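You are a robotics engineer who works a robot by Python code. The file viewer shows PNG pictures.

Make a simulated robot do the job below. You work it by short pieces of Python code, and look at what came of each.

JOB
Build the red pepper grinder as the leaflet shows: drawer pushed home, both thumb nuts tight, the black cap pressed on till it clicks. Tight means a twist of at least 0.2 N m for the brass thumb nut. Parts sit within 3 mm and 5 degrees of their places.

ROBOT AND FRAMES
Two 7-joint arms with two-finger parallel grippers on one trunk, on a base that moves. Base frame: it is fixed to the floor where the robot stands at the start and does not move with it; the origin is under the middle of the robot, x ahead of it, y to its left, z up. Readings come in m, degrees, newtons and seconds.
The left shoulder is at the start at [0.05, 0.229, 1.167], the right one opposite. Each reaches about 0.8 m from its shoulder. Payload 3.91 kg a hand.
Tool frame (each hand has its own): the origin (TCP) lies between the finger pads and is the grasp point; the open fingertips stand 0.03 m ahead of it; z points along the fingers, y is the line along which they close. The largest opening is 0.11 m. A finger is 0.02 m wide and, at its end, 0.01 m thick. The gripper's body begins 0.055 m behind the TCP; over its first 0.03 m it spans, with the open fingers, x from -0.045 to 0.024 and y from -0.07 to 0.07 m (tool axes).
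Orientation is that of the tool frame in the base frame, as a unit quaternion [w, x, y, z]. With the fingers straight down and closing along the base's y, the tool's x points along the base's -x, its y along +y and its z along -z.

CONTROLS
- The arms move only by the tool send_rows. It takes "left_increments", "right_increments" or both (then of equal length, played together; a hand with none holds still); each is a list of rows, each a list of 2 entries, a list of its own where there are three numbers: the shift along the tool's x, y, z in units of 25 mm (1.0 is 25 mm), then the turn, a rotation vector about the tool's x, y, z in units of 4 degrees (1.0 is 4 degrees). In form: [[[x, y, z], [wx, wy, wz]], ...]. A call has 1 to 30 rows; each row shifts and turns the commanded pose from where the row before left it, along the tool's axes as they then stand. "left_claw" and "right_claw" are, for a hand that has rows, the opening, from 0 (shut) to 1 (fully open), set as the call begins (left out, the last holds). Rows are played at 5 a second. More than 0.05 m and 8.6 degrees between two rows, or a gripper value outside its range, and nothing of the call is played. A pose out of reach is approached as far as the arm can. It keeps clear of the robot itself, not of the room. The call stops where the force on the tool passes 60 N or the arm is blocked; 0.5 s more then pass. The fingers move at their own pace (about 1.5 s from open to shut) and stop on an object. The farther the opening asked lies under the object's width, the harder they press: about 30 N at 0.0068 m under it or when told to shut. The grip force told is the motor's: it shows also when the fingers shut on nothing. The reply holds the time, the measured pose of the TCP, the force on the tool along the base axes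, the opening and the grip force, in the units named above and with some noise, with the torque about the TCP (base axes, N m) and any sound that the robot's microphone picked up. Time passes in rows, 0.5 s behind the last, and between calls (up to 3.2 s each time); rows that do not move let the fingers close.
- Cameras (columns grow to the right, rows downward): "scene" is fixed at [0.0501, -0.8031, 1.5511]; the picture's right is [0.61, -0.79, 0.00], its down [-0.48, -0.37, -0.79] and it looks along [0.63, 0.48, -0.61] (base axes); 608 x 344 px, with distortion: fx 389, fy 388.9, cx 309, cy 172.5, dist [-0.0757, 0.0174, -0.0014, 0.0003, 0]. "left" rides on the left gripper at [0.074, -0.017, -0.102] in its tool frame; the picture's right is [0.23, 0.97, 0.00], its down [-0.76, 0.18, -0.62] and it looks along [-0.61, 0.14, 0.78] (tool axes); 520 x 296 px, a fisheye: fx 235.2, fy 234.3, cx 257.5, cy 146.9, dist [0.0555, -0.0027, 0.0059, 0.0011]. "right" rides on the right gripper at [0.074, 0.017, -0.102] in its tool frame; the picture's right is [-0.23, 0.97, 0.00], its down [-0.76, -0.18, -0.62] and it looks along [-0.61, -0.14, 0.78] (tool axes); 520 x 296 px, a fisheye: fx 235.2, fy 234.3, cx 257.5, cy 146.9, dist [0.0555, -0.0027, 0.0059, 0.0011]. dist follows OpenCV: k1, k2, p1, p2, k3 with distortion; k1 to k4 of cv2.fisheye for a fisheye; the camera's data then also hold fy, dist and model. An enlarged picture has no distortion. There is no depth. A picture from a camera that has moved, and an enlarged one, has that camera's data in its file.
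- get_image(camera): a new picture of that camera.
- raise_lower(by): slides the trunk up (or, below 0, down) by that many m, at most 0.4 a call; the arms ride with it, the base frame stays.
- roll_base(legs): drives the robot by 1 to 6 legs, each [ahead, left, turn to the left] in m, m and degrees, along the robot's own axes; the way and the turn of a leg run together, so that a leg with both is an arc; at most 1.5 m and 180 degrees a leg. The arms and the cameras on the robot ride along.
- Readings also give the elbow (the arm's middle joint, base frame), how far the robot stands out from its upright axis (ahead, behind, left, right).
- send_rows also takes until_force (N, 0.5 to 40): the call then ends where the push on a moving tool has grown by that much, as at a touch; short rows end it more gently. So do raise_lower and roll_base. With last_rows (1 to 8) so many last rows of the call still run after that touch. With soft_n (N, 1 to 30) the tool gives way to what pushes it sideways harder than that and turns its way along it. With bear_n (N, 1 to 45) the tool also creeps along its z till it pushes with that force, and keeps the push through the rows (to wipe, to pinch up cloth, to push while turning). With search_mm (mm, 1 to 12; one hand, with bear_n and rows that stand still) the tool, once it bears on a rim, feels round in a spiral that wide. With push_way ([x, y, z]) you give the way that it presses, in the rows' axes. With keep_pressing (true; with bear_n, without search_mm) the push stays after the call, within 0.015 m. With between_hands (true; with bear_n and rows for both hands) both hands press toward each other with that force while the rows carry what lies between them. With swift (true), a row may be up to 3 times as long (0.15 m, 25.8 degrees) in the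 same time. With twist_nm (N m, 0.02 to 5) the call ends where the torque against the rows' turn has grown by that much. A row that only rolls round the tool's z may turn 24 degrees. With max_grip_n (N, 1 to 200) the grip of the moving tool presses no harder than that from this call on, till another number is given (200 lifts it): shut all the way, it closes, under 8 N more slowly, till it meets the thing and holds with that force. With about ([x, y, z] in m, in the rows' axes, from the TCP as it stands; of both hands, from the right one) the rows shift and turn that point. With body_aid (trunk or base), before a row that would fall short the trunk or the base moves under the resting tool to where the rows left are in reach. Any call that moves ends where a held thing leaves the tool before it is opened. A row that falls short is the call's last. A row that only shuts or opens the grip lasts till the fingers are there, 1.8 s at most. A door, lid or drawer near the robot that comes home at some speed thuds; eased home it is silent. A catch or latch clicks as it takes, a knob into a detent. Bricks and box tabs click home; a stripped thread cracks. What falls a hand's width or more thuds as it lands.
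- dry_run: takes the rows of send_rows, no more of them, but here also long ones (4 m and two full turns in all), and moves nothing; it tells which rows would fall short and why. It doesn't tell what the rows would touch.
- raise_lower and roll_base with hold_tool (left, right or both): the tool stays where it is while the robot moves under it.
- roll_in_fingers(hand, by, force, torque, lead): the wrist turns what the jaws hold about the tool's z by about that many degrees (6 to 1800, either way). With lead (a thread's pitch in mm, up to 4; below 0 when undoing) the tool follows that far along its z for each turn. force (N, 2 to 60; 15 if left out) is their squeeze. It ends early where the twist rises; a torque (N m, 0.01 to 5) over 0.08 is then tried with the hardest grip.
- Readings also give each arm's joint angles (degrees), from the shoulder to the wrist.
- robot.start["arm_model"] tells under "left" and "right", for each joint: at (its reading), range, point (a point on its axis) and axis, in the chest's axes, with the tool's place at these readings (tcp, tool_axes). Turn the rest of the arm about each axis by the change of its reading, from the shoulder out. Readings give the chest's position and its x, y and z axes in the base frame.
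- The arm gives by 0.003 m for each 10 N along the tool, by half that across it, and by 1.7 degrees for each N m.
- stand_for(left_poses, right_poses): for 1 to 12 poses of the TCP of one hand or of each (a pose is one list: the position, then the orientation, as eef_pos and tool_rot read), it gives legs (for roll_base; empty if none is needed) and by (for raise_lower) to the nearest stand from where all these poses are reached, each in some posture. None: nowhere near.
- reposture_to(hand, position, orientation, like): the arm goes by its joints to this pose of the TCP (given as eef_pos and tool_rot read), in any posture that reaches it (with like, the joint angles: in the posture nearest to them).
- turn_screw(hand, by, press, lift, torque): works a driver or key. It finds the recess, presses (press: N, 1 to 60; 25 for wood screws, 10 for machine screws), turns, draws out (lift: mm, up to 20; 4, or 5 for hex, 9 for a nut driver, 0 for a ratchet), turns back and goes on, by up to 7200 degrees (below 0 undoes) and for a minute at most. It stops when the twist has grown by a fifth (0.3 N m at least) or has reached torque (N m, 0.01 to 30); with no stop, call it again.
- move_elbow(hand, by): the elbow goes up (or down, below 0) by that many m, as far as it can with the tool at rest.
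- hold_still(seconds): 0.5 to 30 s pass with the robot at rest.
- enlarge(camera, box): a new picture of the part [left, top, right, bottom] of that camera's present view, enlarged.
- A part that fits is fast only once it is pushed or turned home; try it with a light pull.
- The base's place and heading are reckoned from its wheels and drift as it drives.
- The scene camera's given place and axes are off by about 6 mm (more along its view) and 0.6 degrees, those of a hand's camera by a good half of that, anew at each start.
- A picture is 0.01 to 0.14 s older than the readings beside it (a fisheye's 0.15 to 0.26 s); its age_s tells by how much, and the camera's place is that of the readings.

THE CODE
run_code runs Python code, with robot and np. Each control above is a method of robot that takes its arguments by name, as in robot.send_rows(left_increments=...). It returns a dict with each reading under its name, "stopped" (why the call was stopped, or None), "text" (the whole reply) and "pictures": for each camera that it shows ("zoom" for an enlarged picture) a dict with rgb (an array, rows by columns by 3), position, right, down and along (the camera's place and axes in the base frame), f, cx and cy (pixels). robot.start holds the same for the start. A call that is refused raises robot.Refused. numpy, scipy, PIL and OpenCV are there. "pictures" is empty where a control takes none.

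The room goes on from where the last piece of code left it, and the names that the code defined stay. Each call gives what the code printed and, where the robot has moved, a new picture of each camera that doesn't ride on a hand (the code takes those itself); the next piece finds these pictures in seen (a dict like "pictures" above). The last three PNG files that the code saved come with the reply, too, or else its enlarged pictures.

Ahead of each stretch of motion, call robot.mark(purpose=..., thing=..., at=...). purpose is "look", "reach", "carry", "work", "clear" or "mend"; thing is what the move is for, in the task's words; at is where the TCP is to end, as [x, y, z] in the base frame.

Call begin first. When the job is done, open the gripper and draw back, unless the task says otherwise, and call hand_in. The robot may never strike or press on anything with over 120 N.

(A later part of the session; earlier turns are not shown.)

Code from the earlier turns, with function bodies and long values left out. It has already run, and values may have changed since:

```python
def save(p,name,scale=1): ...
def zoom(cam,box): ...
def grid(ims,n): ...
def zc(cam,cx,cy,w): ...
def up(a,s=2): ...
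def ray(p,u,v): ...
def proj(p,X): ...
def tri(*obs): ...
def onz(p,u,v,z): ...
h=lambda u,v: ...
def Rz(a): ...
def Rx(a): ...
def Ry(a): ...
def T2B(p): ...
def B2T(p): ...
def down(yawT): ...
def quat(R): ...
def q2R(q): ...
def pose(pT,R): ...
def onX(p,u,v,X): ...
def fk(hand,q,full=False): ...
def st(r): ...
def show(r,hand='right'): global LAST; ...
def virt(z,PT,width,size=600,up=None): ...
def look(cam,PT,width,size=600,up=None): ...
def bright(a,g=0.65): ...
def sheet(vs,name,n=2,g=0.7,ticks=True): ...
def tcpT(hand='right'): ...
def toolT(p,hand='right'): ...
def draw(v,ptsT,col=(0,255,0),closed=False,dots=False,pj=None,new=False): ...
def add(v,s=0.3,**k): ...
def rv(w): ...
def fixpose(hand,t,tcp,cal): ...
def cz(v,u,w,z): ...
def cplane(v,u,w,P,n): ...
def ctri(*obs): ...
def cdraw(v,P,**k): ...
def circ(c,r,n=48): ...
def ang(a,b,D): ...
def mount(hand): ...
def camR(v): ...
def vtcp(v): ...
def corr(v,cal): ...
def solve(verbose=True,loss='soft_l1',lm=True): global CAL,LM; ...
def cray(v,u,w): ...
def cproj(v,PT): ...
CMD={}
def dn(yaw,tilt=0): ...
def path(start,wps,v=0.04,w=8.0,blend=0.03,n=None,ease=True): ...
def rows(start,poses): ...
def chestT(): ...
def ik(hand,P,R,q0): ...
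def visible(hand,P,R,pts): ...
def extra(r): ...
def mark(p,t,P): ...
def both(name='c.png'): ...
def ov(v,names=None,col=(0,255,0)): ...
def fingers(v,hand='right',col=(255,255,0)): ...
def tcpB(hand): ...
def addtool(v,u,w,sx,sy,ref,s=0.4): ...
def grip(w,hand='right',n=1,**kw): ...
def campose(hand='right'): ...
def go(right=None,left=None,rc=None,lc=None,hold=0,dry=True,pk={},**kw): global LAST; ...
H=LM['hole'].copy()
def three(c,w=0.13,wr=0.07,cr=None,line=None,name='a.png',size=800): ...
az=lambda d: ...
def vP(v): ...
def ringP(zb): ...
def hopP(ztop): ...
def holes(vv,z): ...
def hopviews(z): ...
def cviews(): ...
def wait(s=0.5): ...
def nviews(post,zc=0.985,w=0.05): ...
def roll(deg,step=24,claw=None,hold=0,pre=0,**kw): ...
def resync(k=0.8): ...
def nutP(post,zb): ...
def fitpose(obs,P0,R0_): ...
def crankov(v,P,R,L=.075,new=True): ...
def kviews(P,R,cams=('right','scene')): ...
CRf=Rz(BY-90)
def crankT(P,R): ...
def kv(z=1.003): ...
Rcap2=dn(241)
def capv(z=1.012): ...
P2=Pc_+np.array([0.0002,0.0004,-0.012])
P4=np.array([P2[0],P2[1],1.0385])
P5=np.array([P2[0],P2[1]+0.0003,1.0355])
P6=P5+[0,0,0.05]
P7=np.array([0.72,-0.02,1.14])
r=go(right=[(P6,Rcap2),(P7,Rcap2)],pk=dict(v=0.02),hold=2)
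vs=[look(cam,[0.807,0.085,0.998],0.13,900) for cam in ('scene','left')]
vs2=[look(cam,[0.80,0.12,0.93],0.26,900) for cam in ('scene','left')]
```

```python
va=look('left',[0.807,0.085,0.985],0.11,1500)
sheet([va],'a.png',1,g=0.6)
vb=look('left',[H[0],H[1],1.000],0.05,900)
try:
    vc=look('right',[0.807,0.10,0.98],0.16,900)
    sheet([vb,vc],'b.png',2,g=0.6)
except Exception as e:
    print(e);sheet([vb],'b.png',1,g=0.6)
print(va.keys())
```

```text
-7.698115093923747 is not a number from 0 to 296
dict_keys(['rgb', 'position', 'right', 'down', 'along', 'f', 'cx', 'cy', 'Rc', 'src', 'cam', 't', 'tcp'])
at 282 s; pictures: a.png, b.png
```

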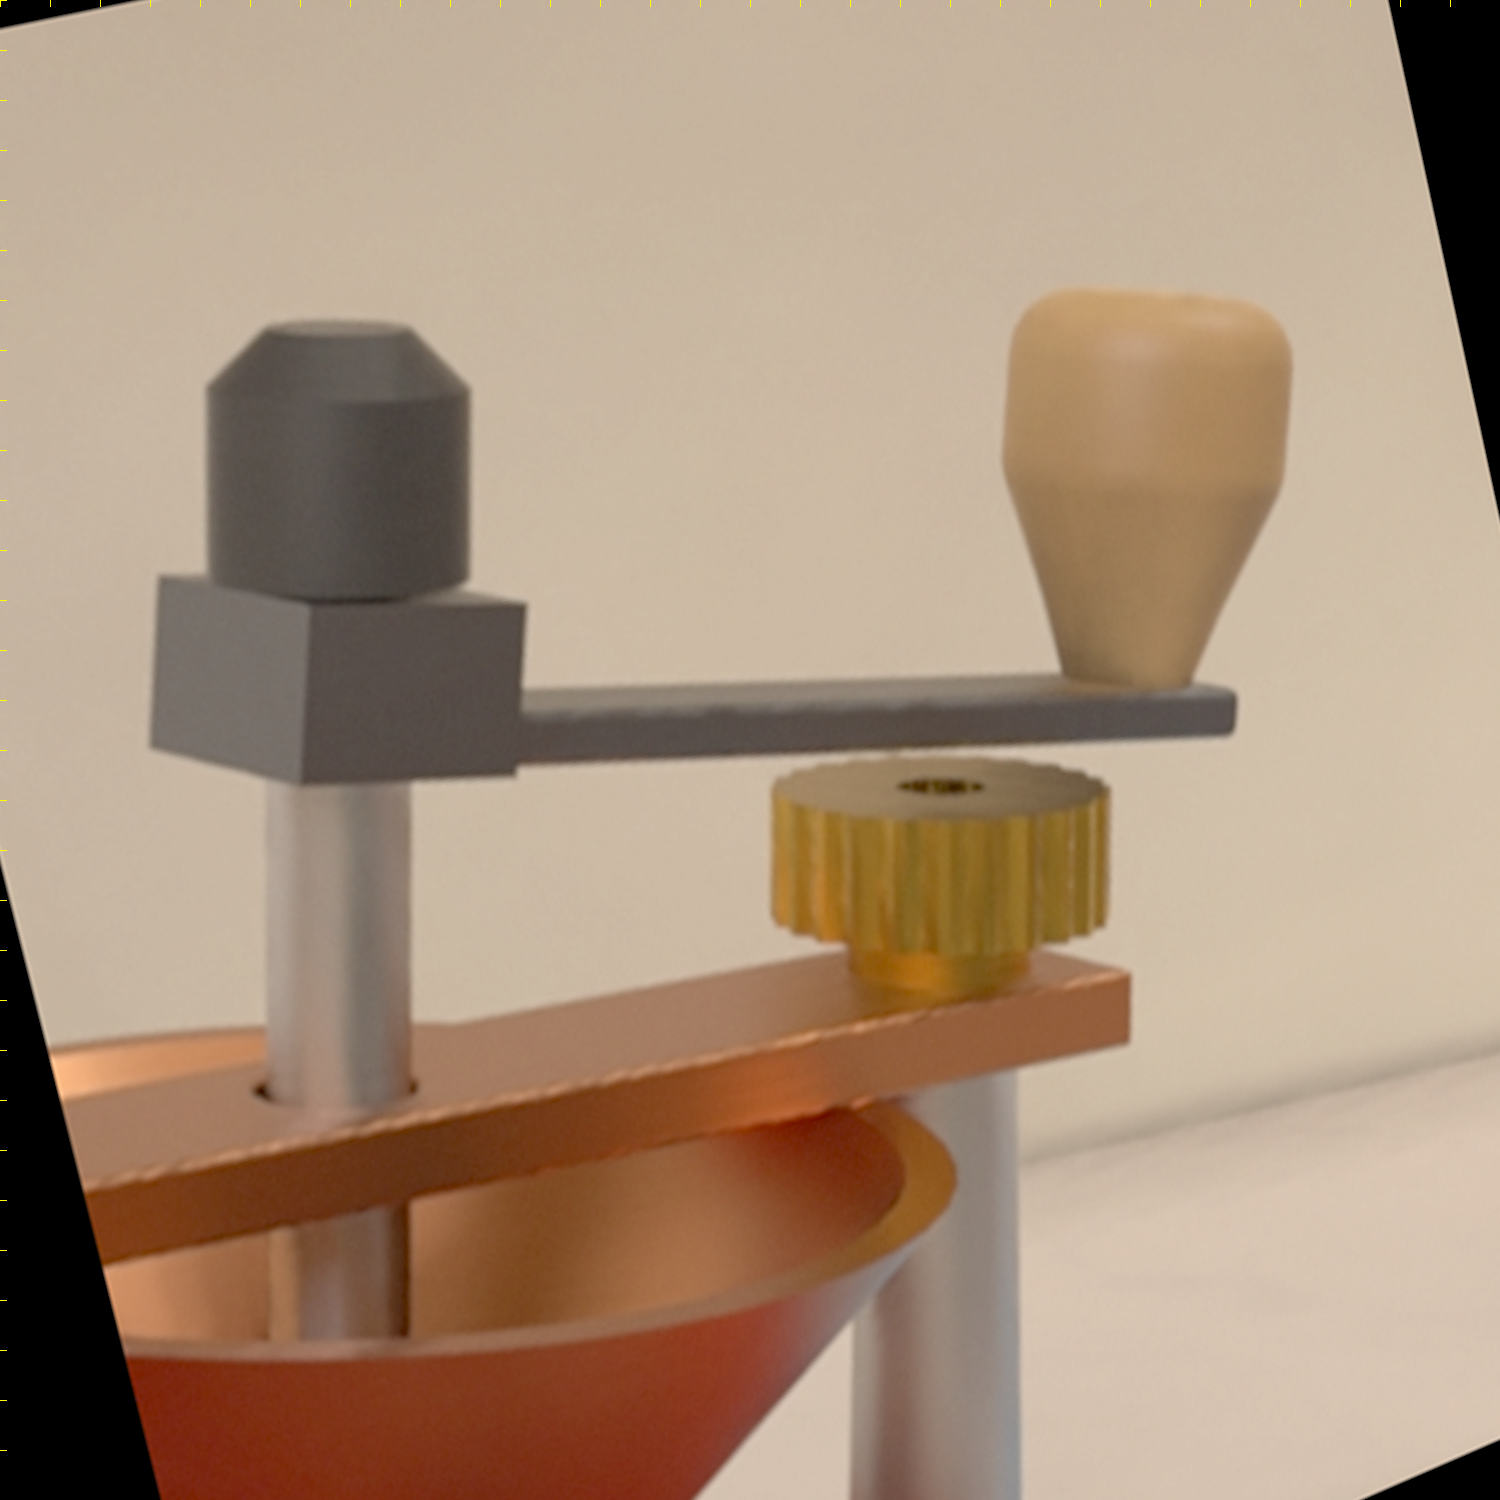

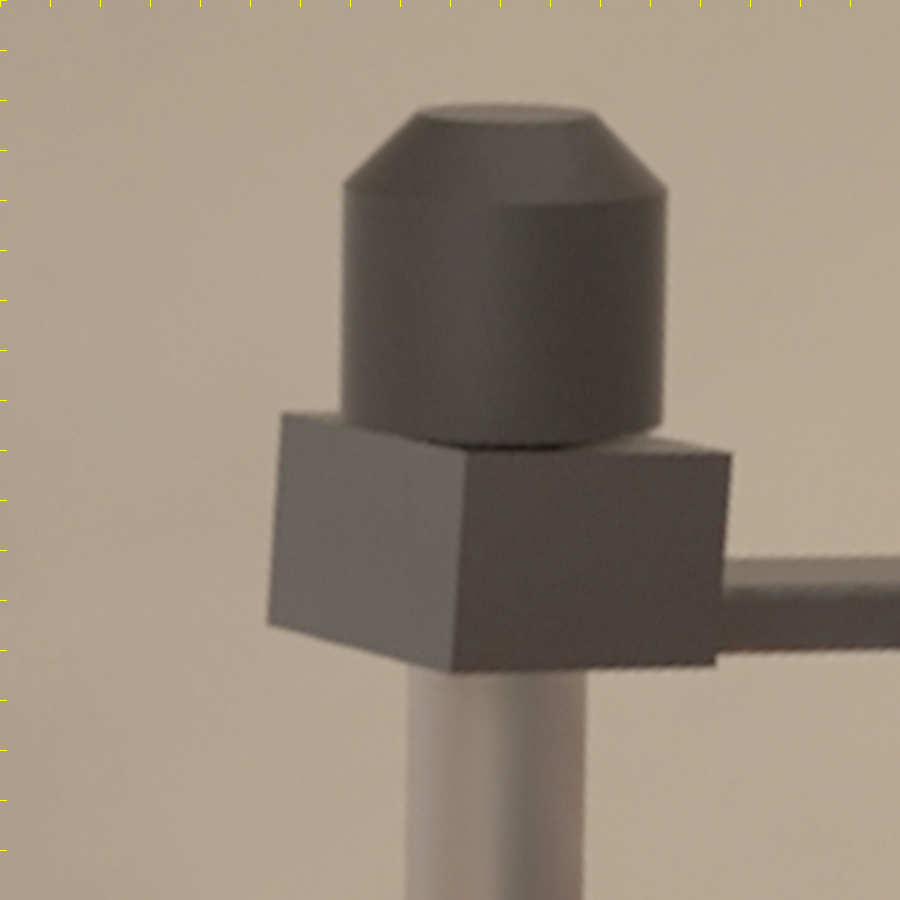

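```python
from scipy import ndimage as ndi
def edgefit(v,p0,p1,hw=9,n=60):
    g=ndi.gaussian_filter(v['rgb'].astype(float),(1.5,1.5,0))
    p0=np.array(p0,float);p1=np.array(p1,float);d=(p1-p0)/np.linalg.norm(p1-p0);nn=np.array([-d[1],d[0]])
    s=np.arange(-hw,hw+.01,.25);pts=[]
    for t in np.linspace(0,1,n):
        c=p0+t*(p1-p0);xy=c+s[:,None]*nn
        pr=np.stack([ndi.map_coordinates(g[...,k],[xy[:,1],xy[:,0]],order=1) for k in range(3)],1)
        gr=np.linalg.norm(np.gradient(pr,axis=0),axis=1);w=np.clip(gr-0.5*gr.max(),0,None)
        pts.append(c+nn*(w@s/w.sum()))
    pts=np.array(pts)
    rays=np.array([B2T(v['along']+v['right']*(x-v['cx'])/v['f']+v['down']*(y-v['cy'])/v['f']) for x,y in pts])
    rays/=np.linalg.norm(rays,axis=1)[:,None]
    return np.linalg.svd(rays)[2][-1]
def slope(nv,az=-90):
    h=np.array([np.cos(np.radians(az)),np.sin(np.radians(az))]);return np.degrees(np.arctan(-(nv[:2]@h)/nv[2]))
def lean(nv): return np.degrees(np.arctan(nv[2]/nv[1]))
na=edgefit(va,(540,763),(1220,736));nb=edgefit(va,(480,1020),(830,953));nb2=edgefit(va,(1030,1064),(1120,1045))
print('arm',[round(slope(na,a),2) for a in(-92,-89.5,-87)],'bridge',slope(nb,-89.4),slope(nb2,-89.4))
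for nm,a,b in (('shaftL',(265,800),(267,1010)),('shaftR',(411,800),(412,1010)),('capL',(207,400),(208,565)),('capR',(470,400),(469,570)),('hubL',(159,590),(151,735)),('hubR',(526,612),(522,682)),('postR',(1017,1100),(1022,1480)),('postL',(851,1345),(851,1490))):
    print(nm,round(lean(edgefit(va,a,b)),2))
```

```text
arm [np.float64(-4.76), np.float64(-5.2), np.float64(-5.63)] bridge -0.05002371571099303 -0.009668467279868384
shaftL 1.02
shaftR 0.95
capL 1.05
capR 0.97
hubL 4.89
hubR 4.97
postR -1.62
postL 1.16
at 282 s; pictures: none, as the robot has not moved
```

```python
Rn=dn(180)
Pn=np.array([0.807,0.1236+0.008,1.0375])
mark('mend','shaft and crank',Pn)
r=go(right=[(Pn+[0,-0.004,0.045],Rn),(Pn,Rn)],pk=dict(v=0.016),hold=3)
three(np.array([0.807,0.115,0.99]),w=0.10,wr=0.10)
```

```text
t 285.3 stopped None | T pos [0.8088 0.1303 1.0357] z [-0.002  -0.0004 -1.    ] yaw -179.94 open 0.0403 grip 0.1 F [0.5 0.4 0.3] M [-0.04  0.01  0.01] q [-51.6, 141.4, 40.3, 86.8, -57.9, 71.5, 65.1]
   rows 15 err mm [ 1.8 -1.3 -1.8] deg [-0.02  0.11  0.06] chest z 1.1685
   cam-tcp [0.8081 0.1309 1.0363] vs cmd [ 1.1 -0.7 -1.2] [-0.13 -0.09 -0.07]
at 285 s; pictures: scene, a.png
```

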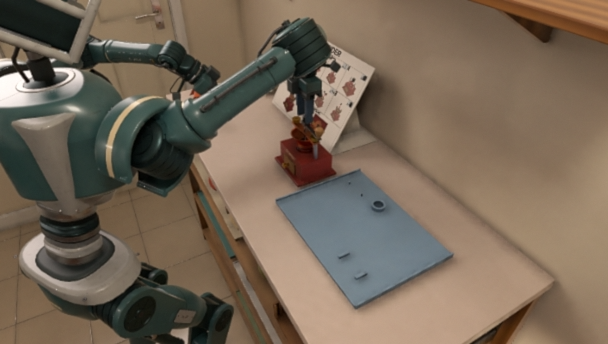

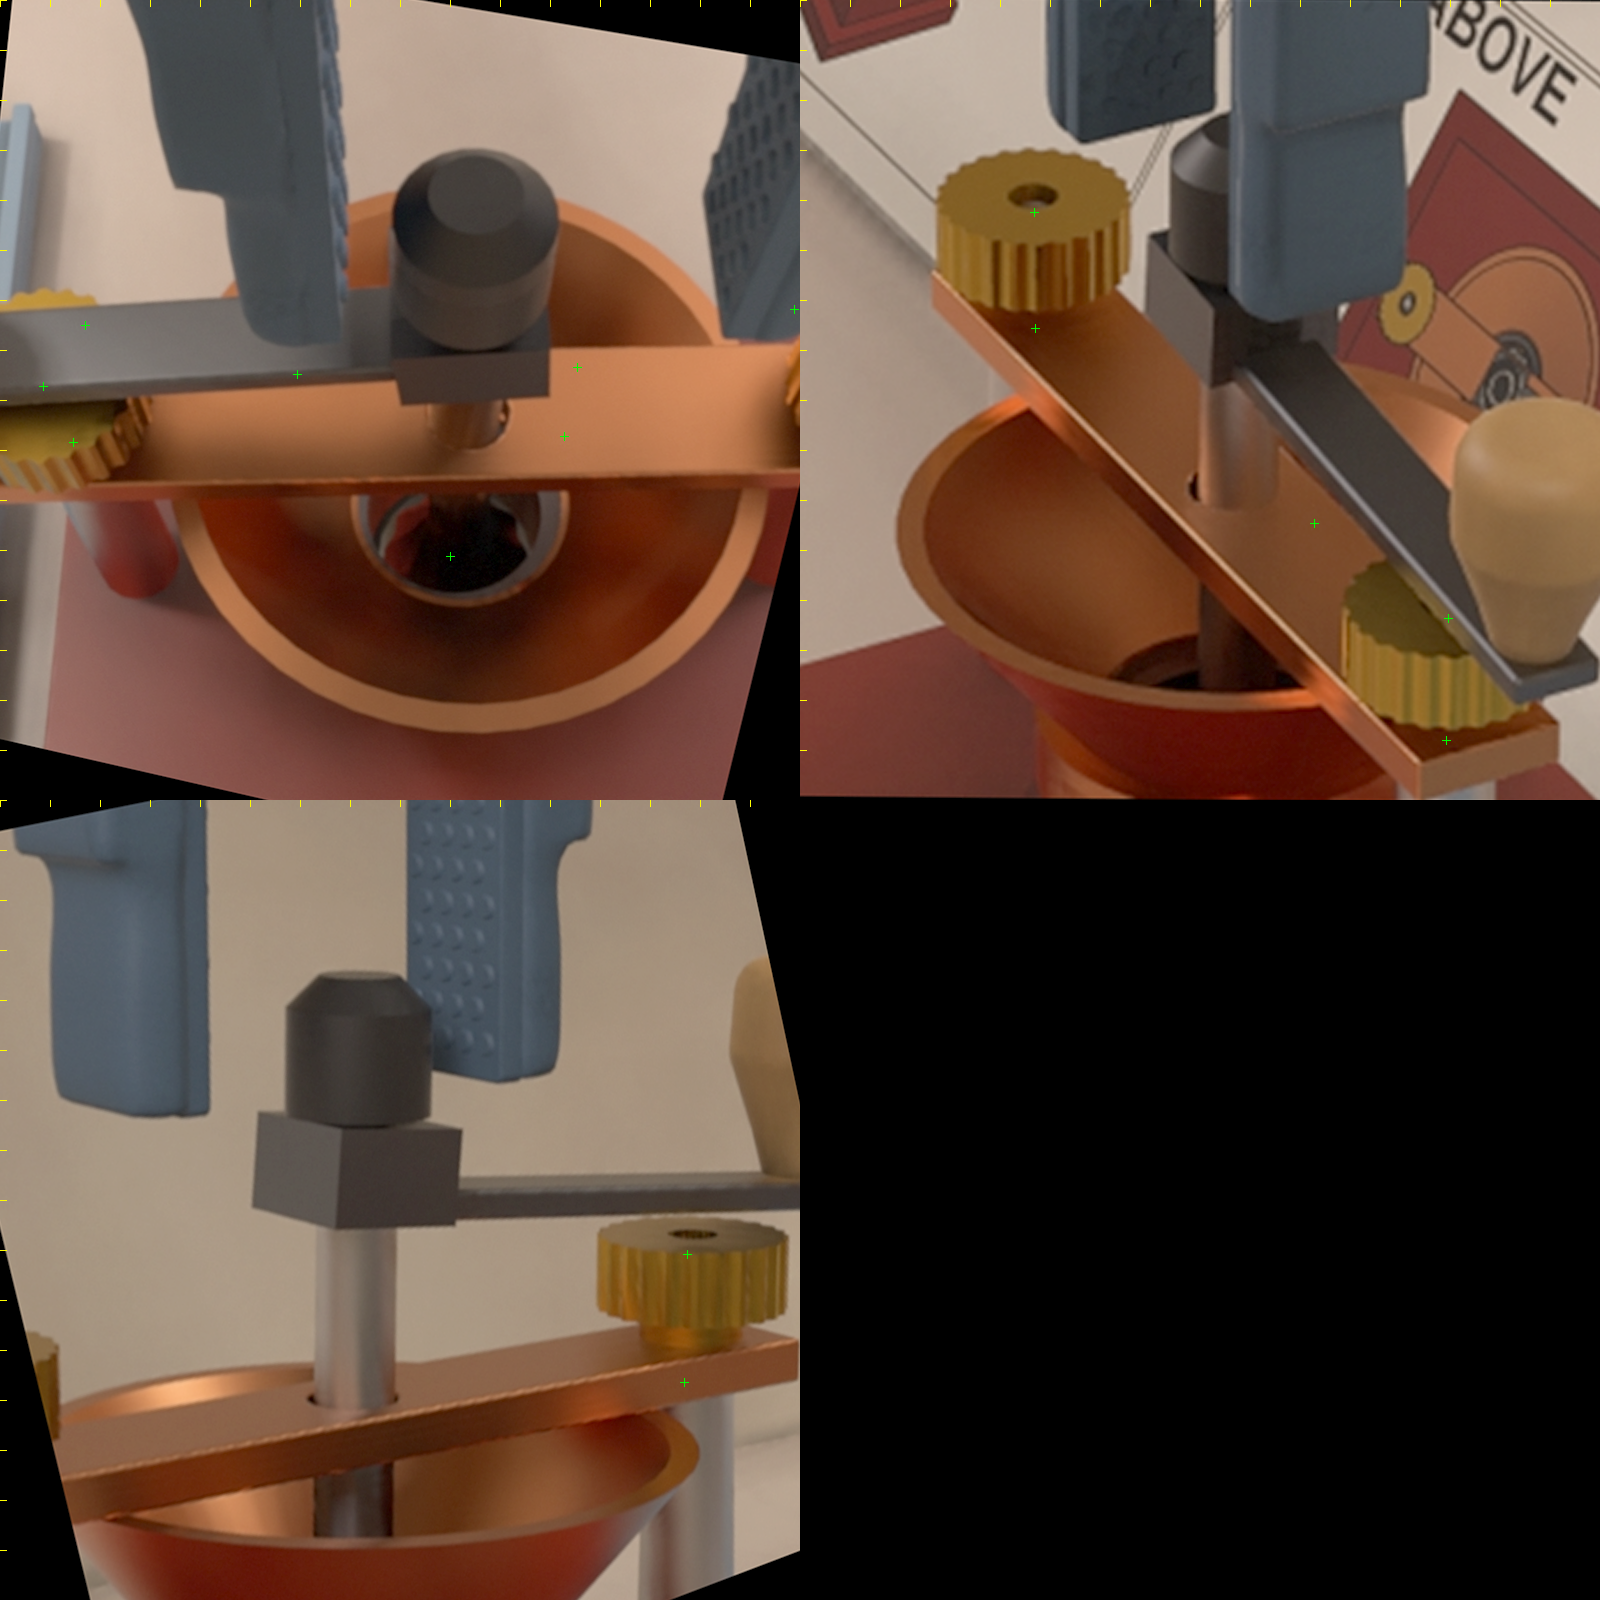

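```python
def meas():
    v=look('left',[0.807,0.085,0.985],0.11,1500);return v
Pq=Pn+[0,0.011,0]
mark('mend','shaft and crank',Pq)
r=go(right=[(Pq,Rn)],pk=dict(v=0.00045),until_force=2.5)
three(np.array([0.807,0.115,0.99]),w=0.10,wr=0.10)
```

```text
t 290.6 stopped stopped in row 24 (right hand): the force on the tool changed by as much as was asked; the commanded pose now lies on the row's line, as far along as the tool got | T pos [0.8059 0.1385 1.0367] z [-0.0035 -0.0028 -1.    ] yaw -179.94 open 0.0403 grip 0.4 F [ 0.2 -1.8  0.4] M [-0.03  0.03 -0.03] q [-52.2, 142.7, 40.6, 85.9, -57.2, 71.4, 65.3]
   rows 26 err mm [-1.1 -4.1 -0.8] deg [-0.16  0.2   0.06] chest z 1.1685
   cam-tcp [0.8079 0.137  1.0364] vs cmd [ 0.9 -1.6 -1.1] [-0.15  0.03  0.1 ]
   >> stopped in row 24 (right hand): the force on the tool changed by as much as was asked; the commanded pose now lies on the row's line, as far along as the tool got
at 291 s; pictures: scene, a.png
```

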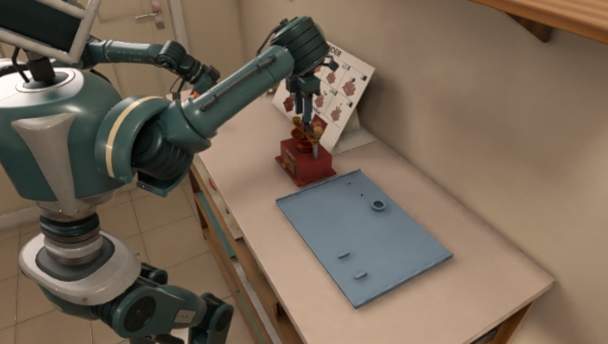

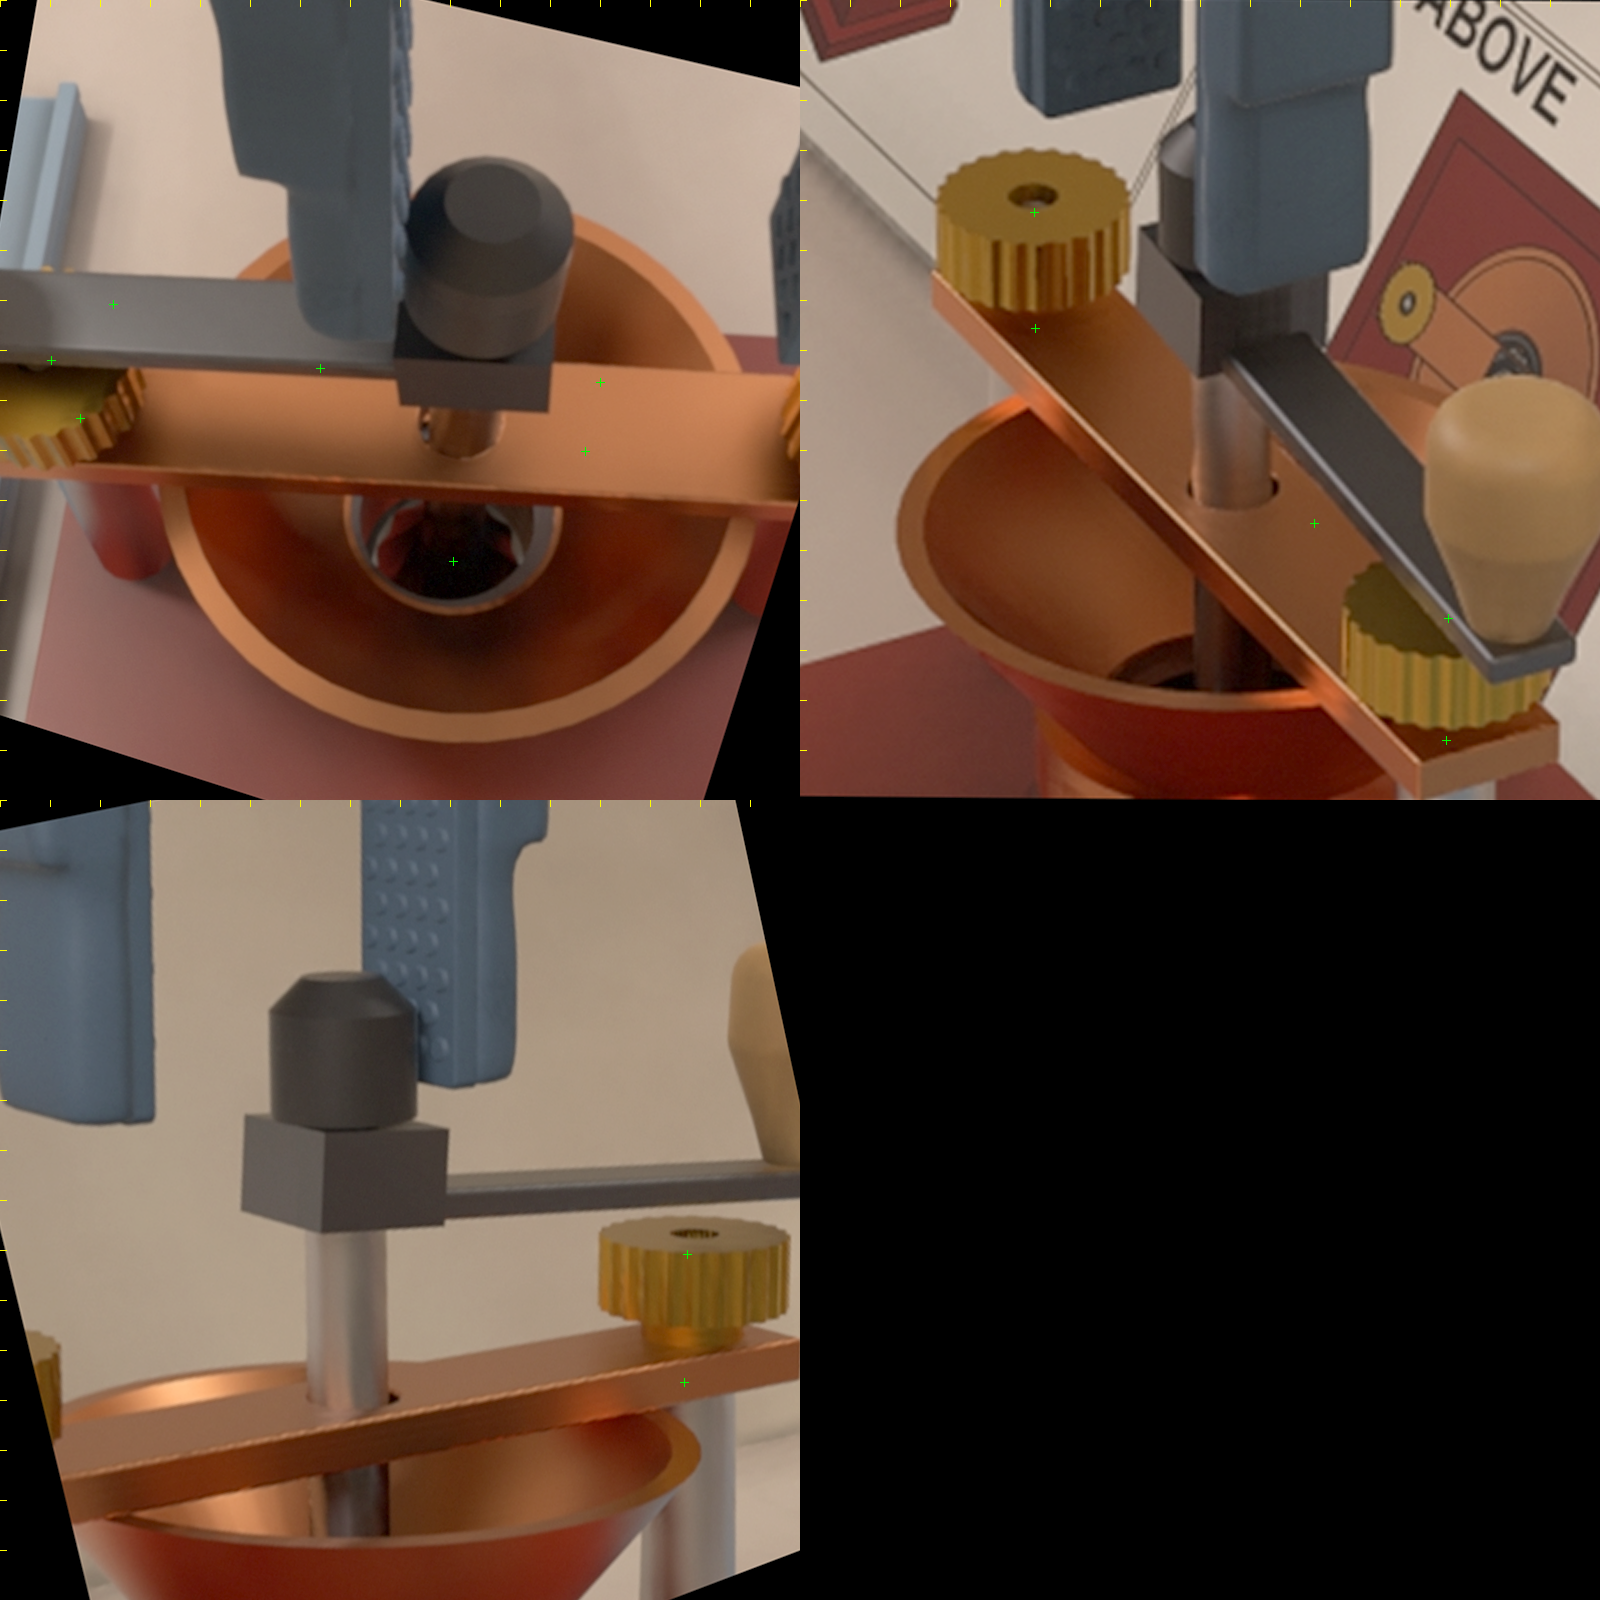

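```python
vd=meas()
def rowedge(v,y0,y1,x0,x1):
    g=ndi.gaussian_filter1d(v['rgb'][y0:y1].astype(float).mean(0),1.5,axis=0)[x0:x1]
    gr=np.linalg.norm(np.gradient(g,axis=0),axis=1);k=gr.argmax();w=np.clip(gr-0.5*gr.max(),0,None);w[:max(0,k-7)]=0;w[k+8:]=0
    return x0+w@np.arange(len(w))/w.sum()
def rep(v):
    cap=(rowedge(v,420,520,160,230)+rowedge(v,420,520,420,490))/2
    sh=rowedge(v,960,1005,385,430);sh2=rowedge(v,810,850,385,430)
    ref=rowedge(v,1000,1030,1115,1150)
    print('cap',round(cap-ref,1),'shaft hi',round(sh2-ref,1),'shaft lo',round(sh-ref,1),'ref',round(ref,1))
rep(va);rep(vd)
sheet([vd],'a.png',1,g=0.6)
```

```text
cap -792.4 shaft hi -719.4 shaft lo -719.7 ref 1130.5
cap -810.6 shaft hi -740.5 shaft lo -736.8 ref 1134.5
at 291 s; pictures: a.png
```

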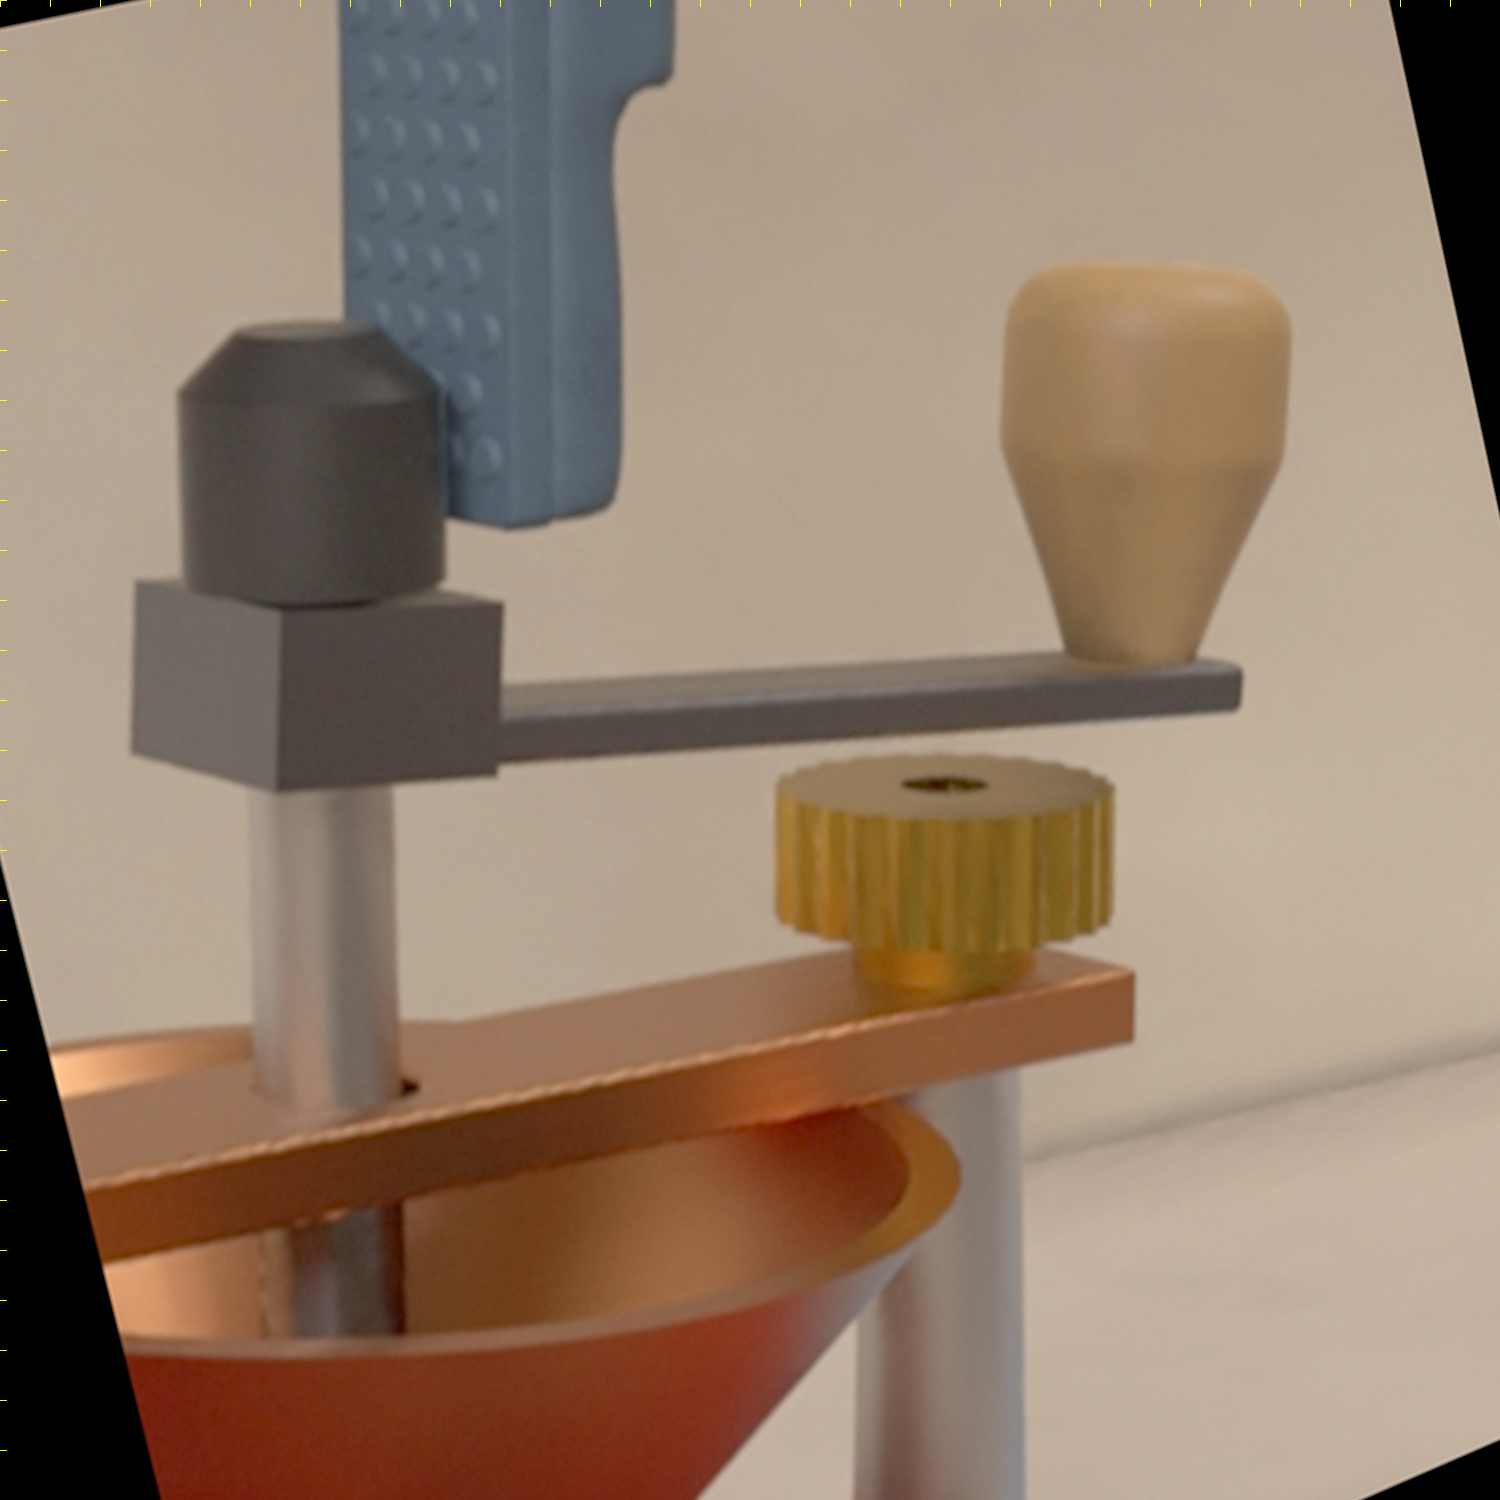

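```python
Pr=CMD['right'][0]+np.array([0.0008,-0.006,0])
mark('clear','shaft and crank',Pr)
r=go(right=[(Pr,Rn)],pk=dict(v=0.0008),hold=3)
ve=meas();rep(ve)
sheet([ve],'b.png',1,g=0.6)
three(np.array([0.807,0.115,0.99]),w=0.10,wr=0.10)
```

```text
t 293.1 stopped None | T pos [0.8077 0.1322 1.0373] z [-0.002  -0.0004 -1.    ] yaw -179.94 open 0.04 grip 0.1 F [ 0.4 -0.2  0.2] M [0.03 0.01 0.01] q [-51.6, 141.9, 40.2, 86.6, -57.5, 71.4, 65.1]
   rows 9 err mm [-0.1 -0.3 -0.2] deg [-0.02  0.11  0.06] chest z 1.1685
   cam-tcp [0.8072 0.132  1.0368] vs cmd [-0.6 -0.5 -0.7] [-0.11 -0.03  0.  ]
cap -795.6 shaft hi -718.7 shaft lo -717.9 ref 1135.4
at 293 s; pictures: scene, b.png, a.png
```

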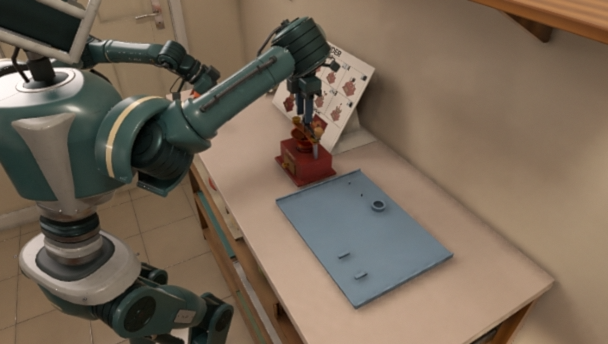

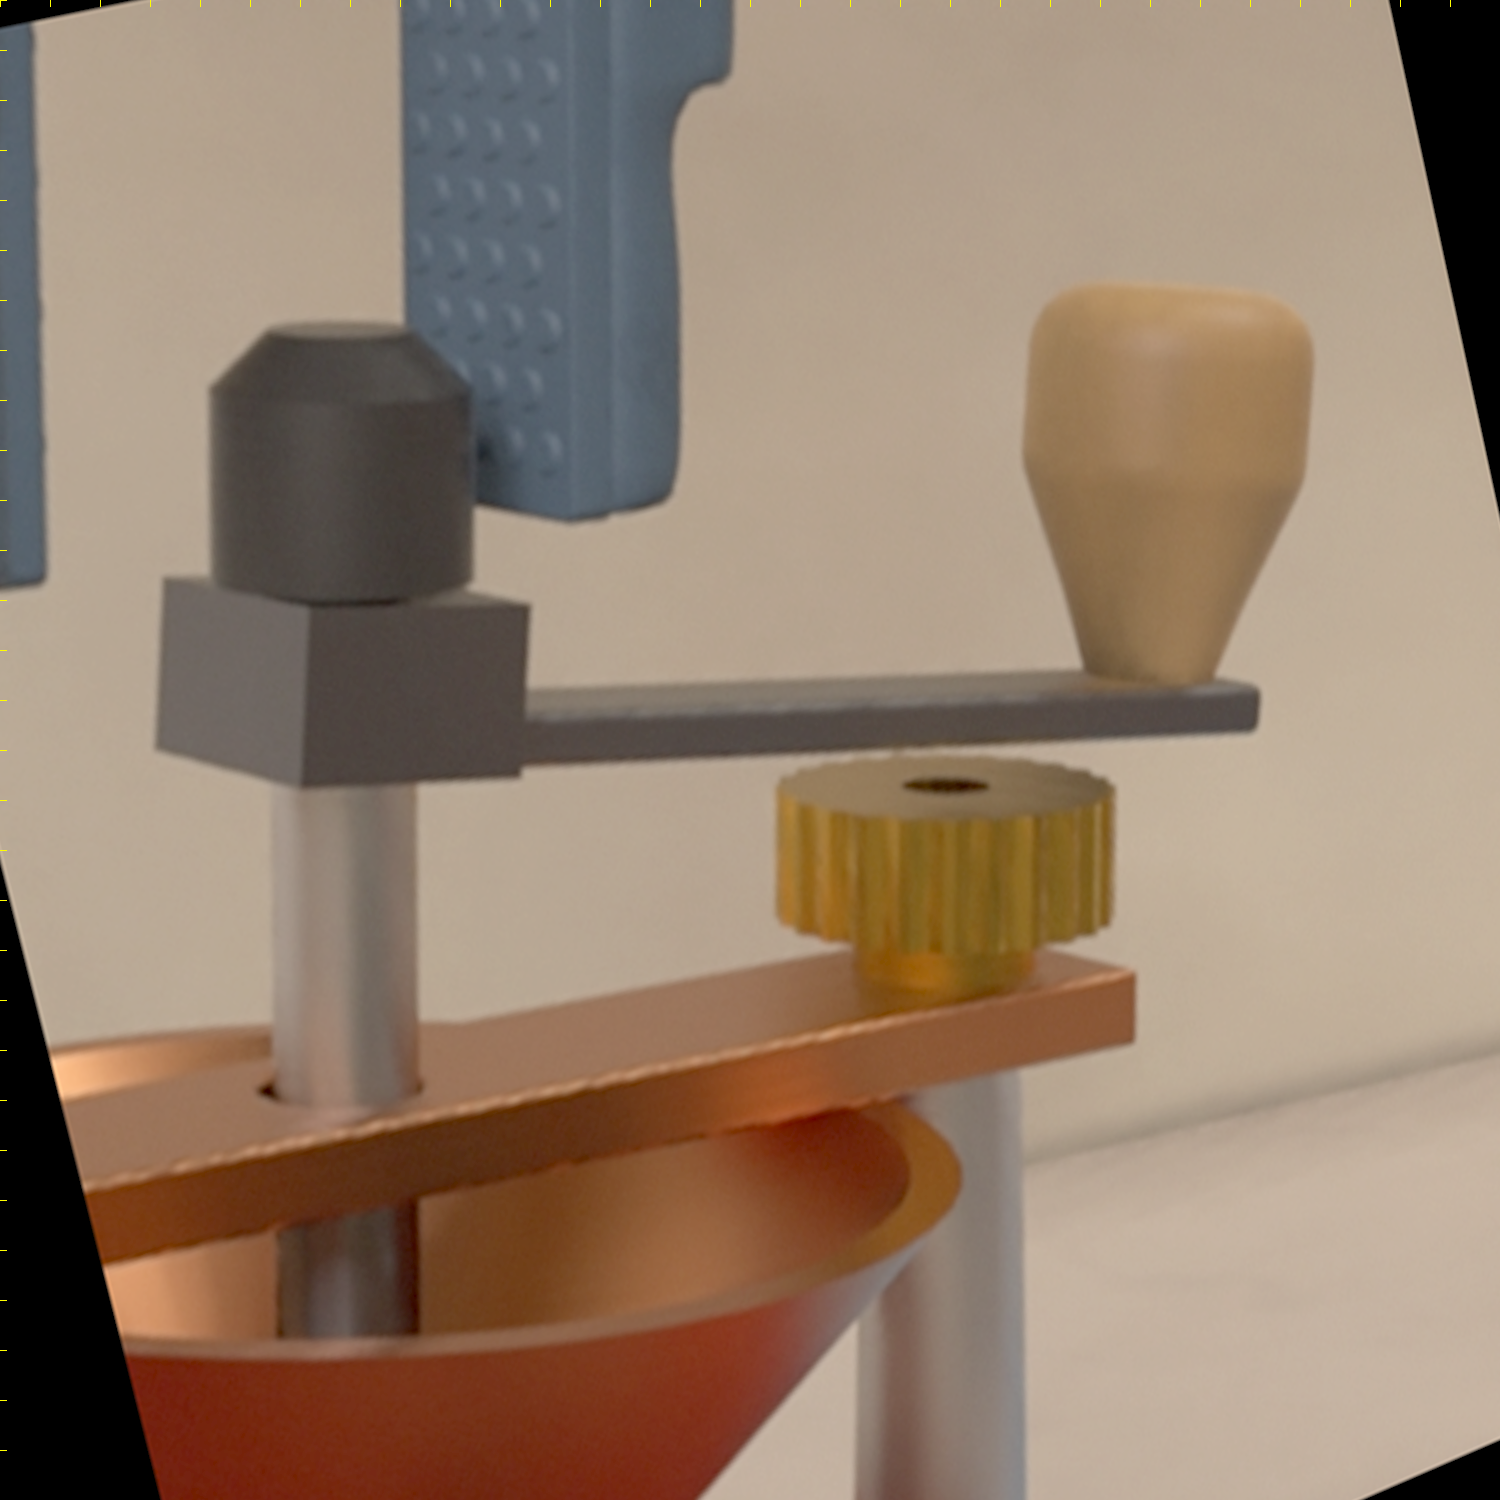

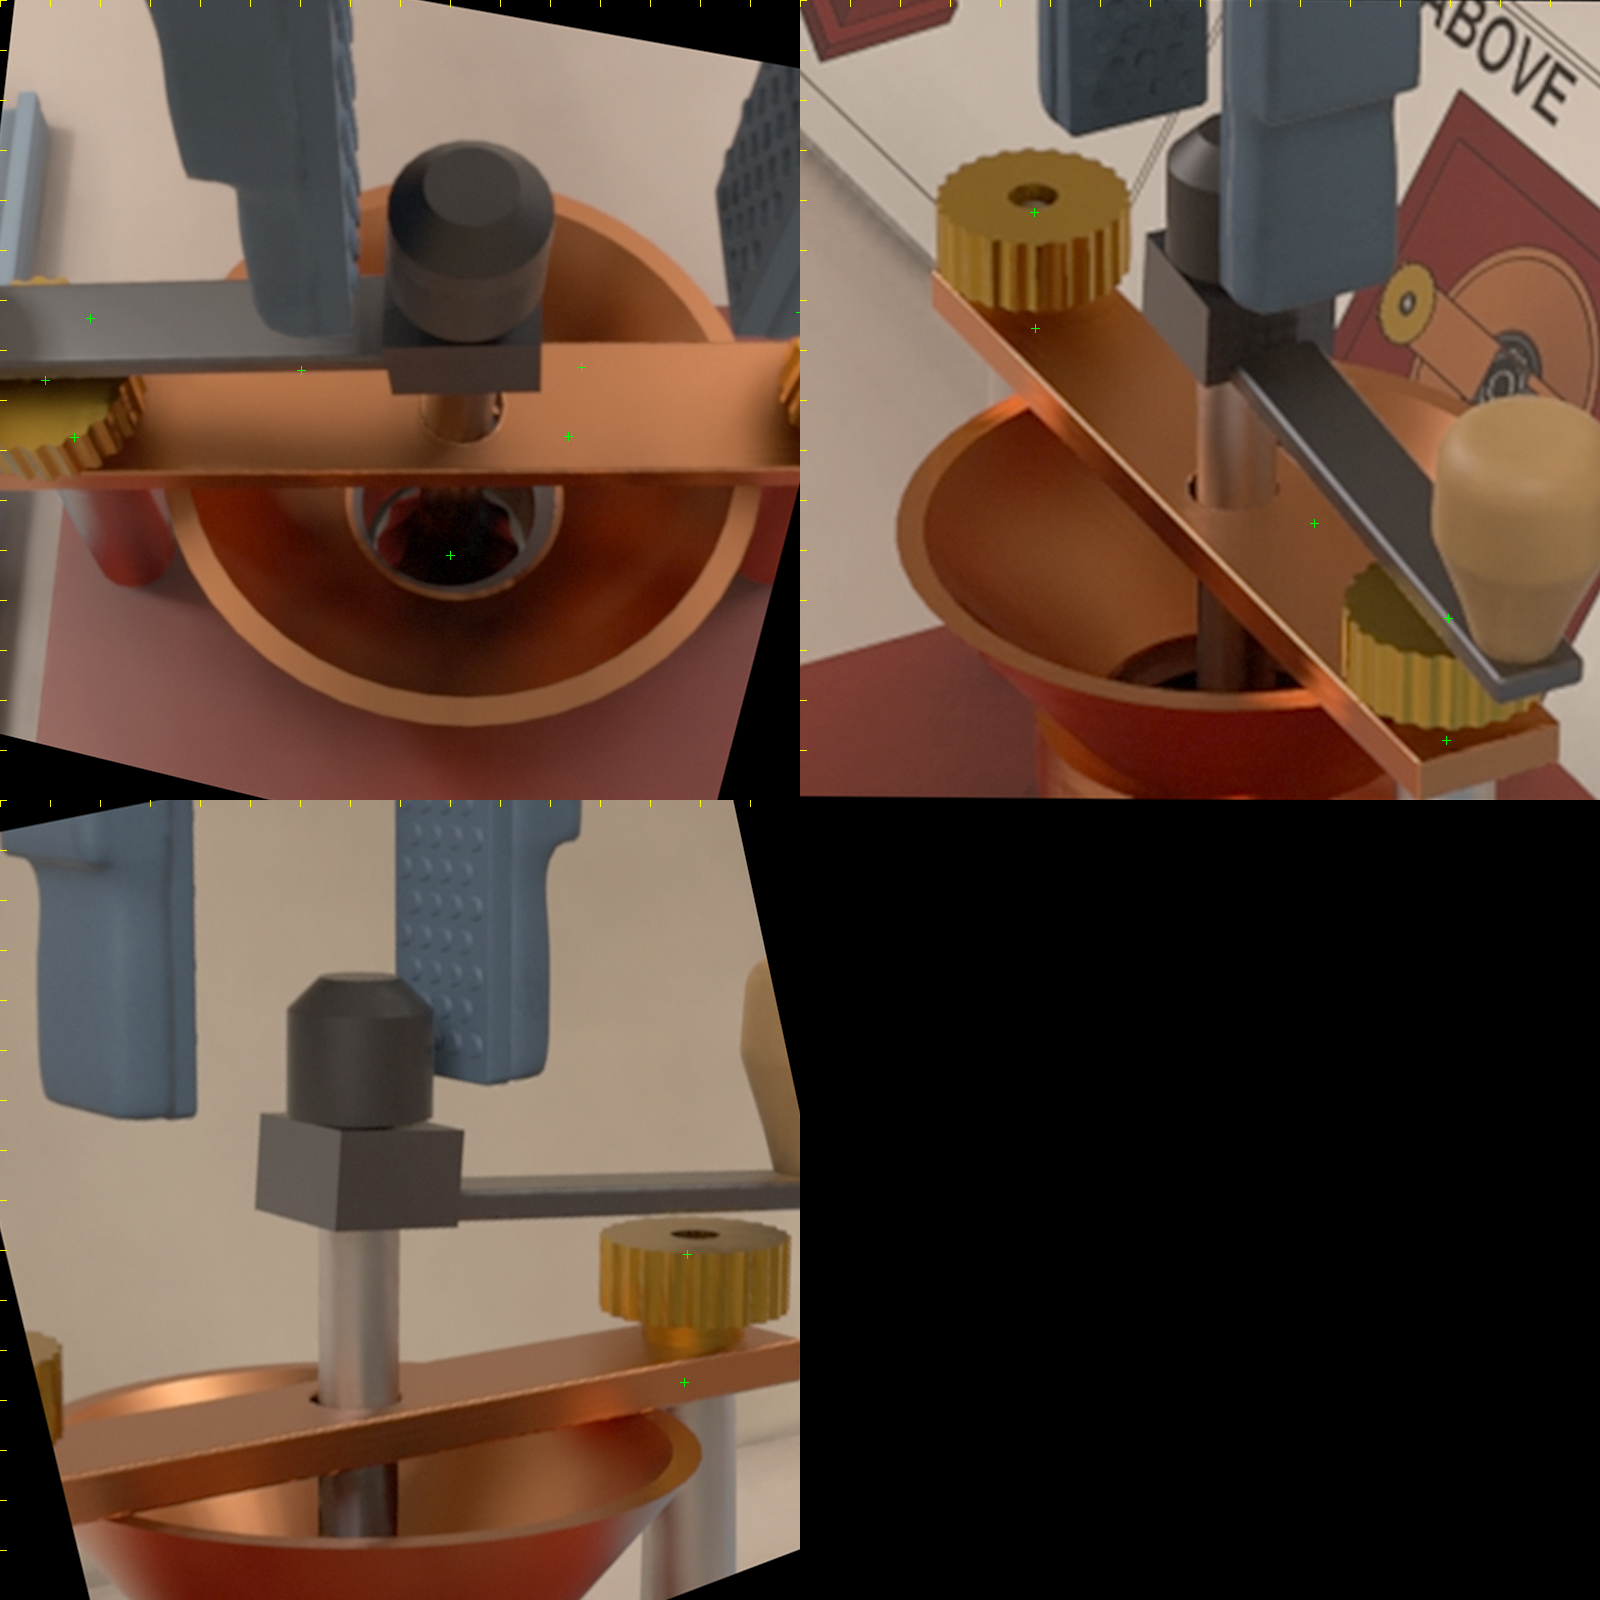

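```python
v=ve
na=edgefit(v,(545,765),(1240,731));nb=edgefit(v,(485,1019),(835,952))
print('arm',[round(slope(na,a),2) for a in(-92.5,-91.5,-90.5)],'bridge',slope(nb,-89.4))
for nm,a,b in (('shaftL',(271,800),(273,1010)),('shaftR',(417,800),(418,1010)),('capL',(210,400),(212,565)),('hubL',(163,590),(157,735)),('hubR',(530,612),(526,682))):
    print(nm,round(lean(edgefit(v,a,b)),2))
vs_=look('scene',[0.807,0.085,0.985],0.11,1200)
vr_=look('right',[0.807,0.095,0.985],0.12,1200)
sheet([vs_],'a.png',1,g=0.6);sheet([vr_],'b.png',1,g=0.6)
```

```text
arm [np.float64(-4.4), np.float64(-4.58), np.float64(-4.76)] bridge -0.04972912942834874
shaftL 0.36
shaftR 0.47
capL 0.65
hubL 4.62
hubR 4.62
at 293 s; pictures: a.png, b.png
```

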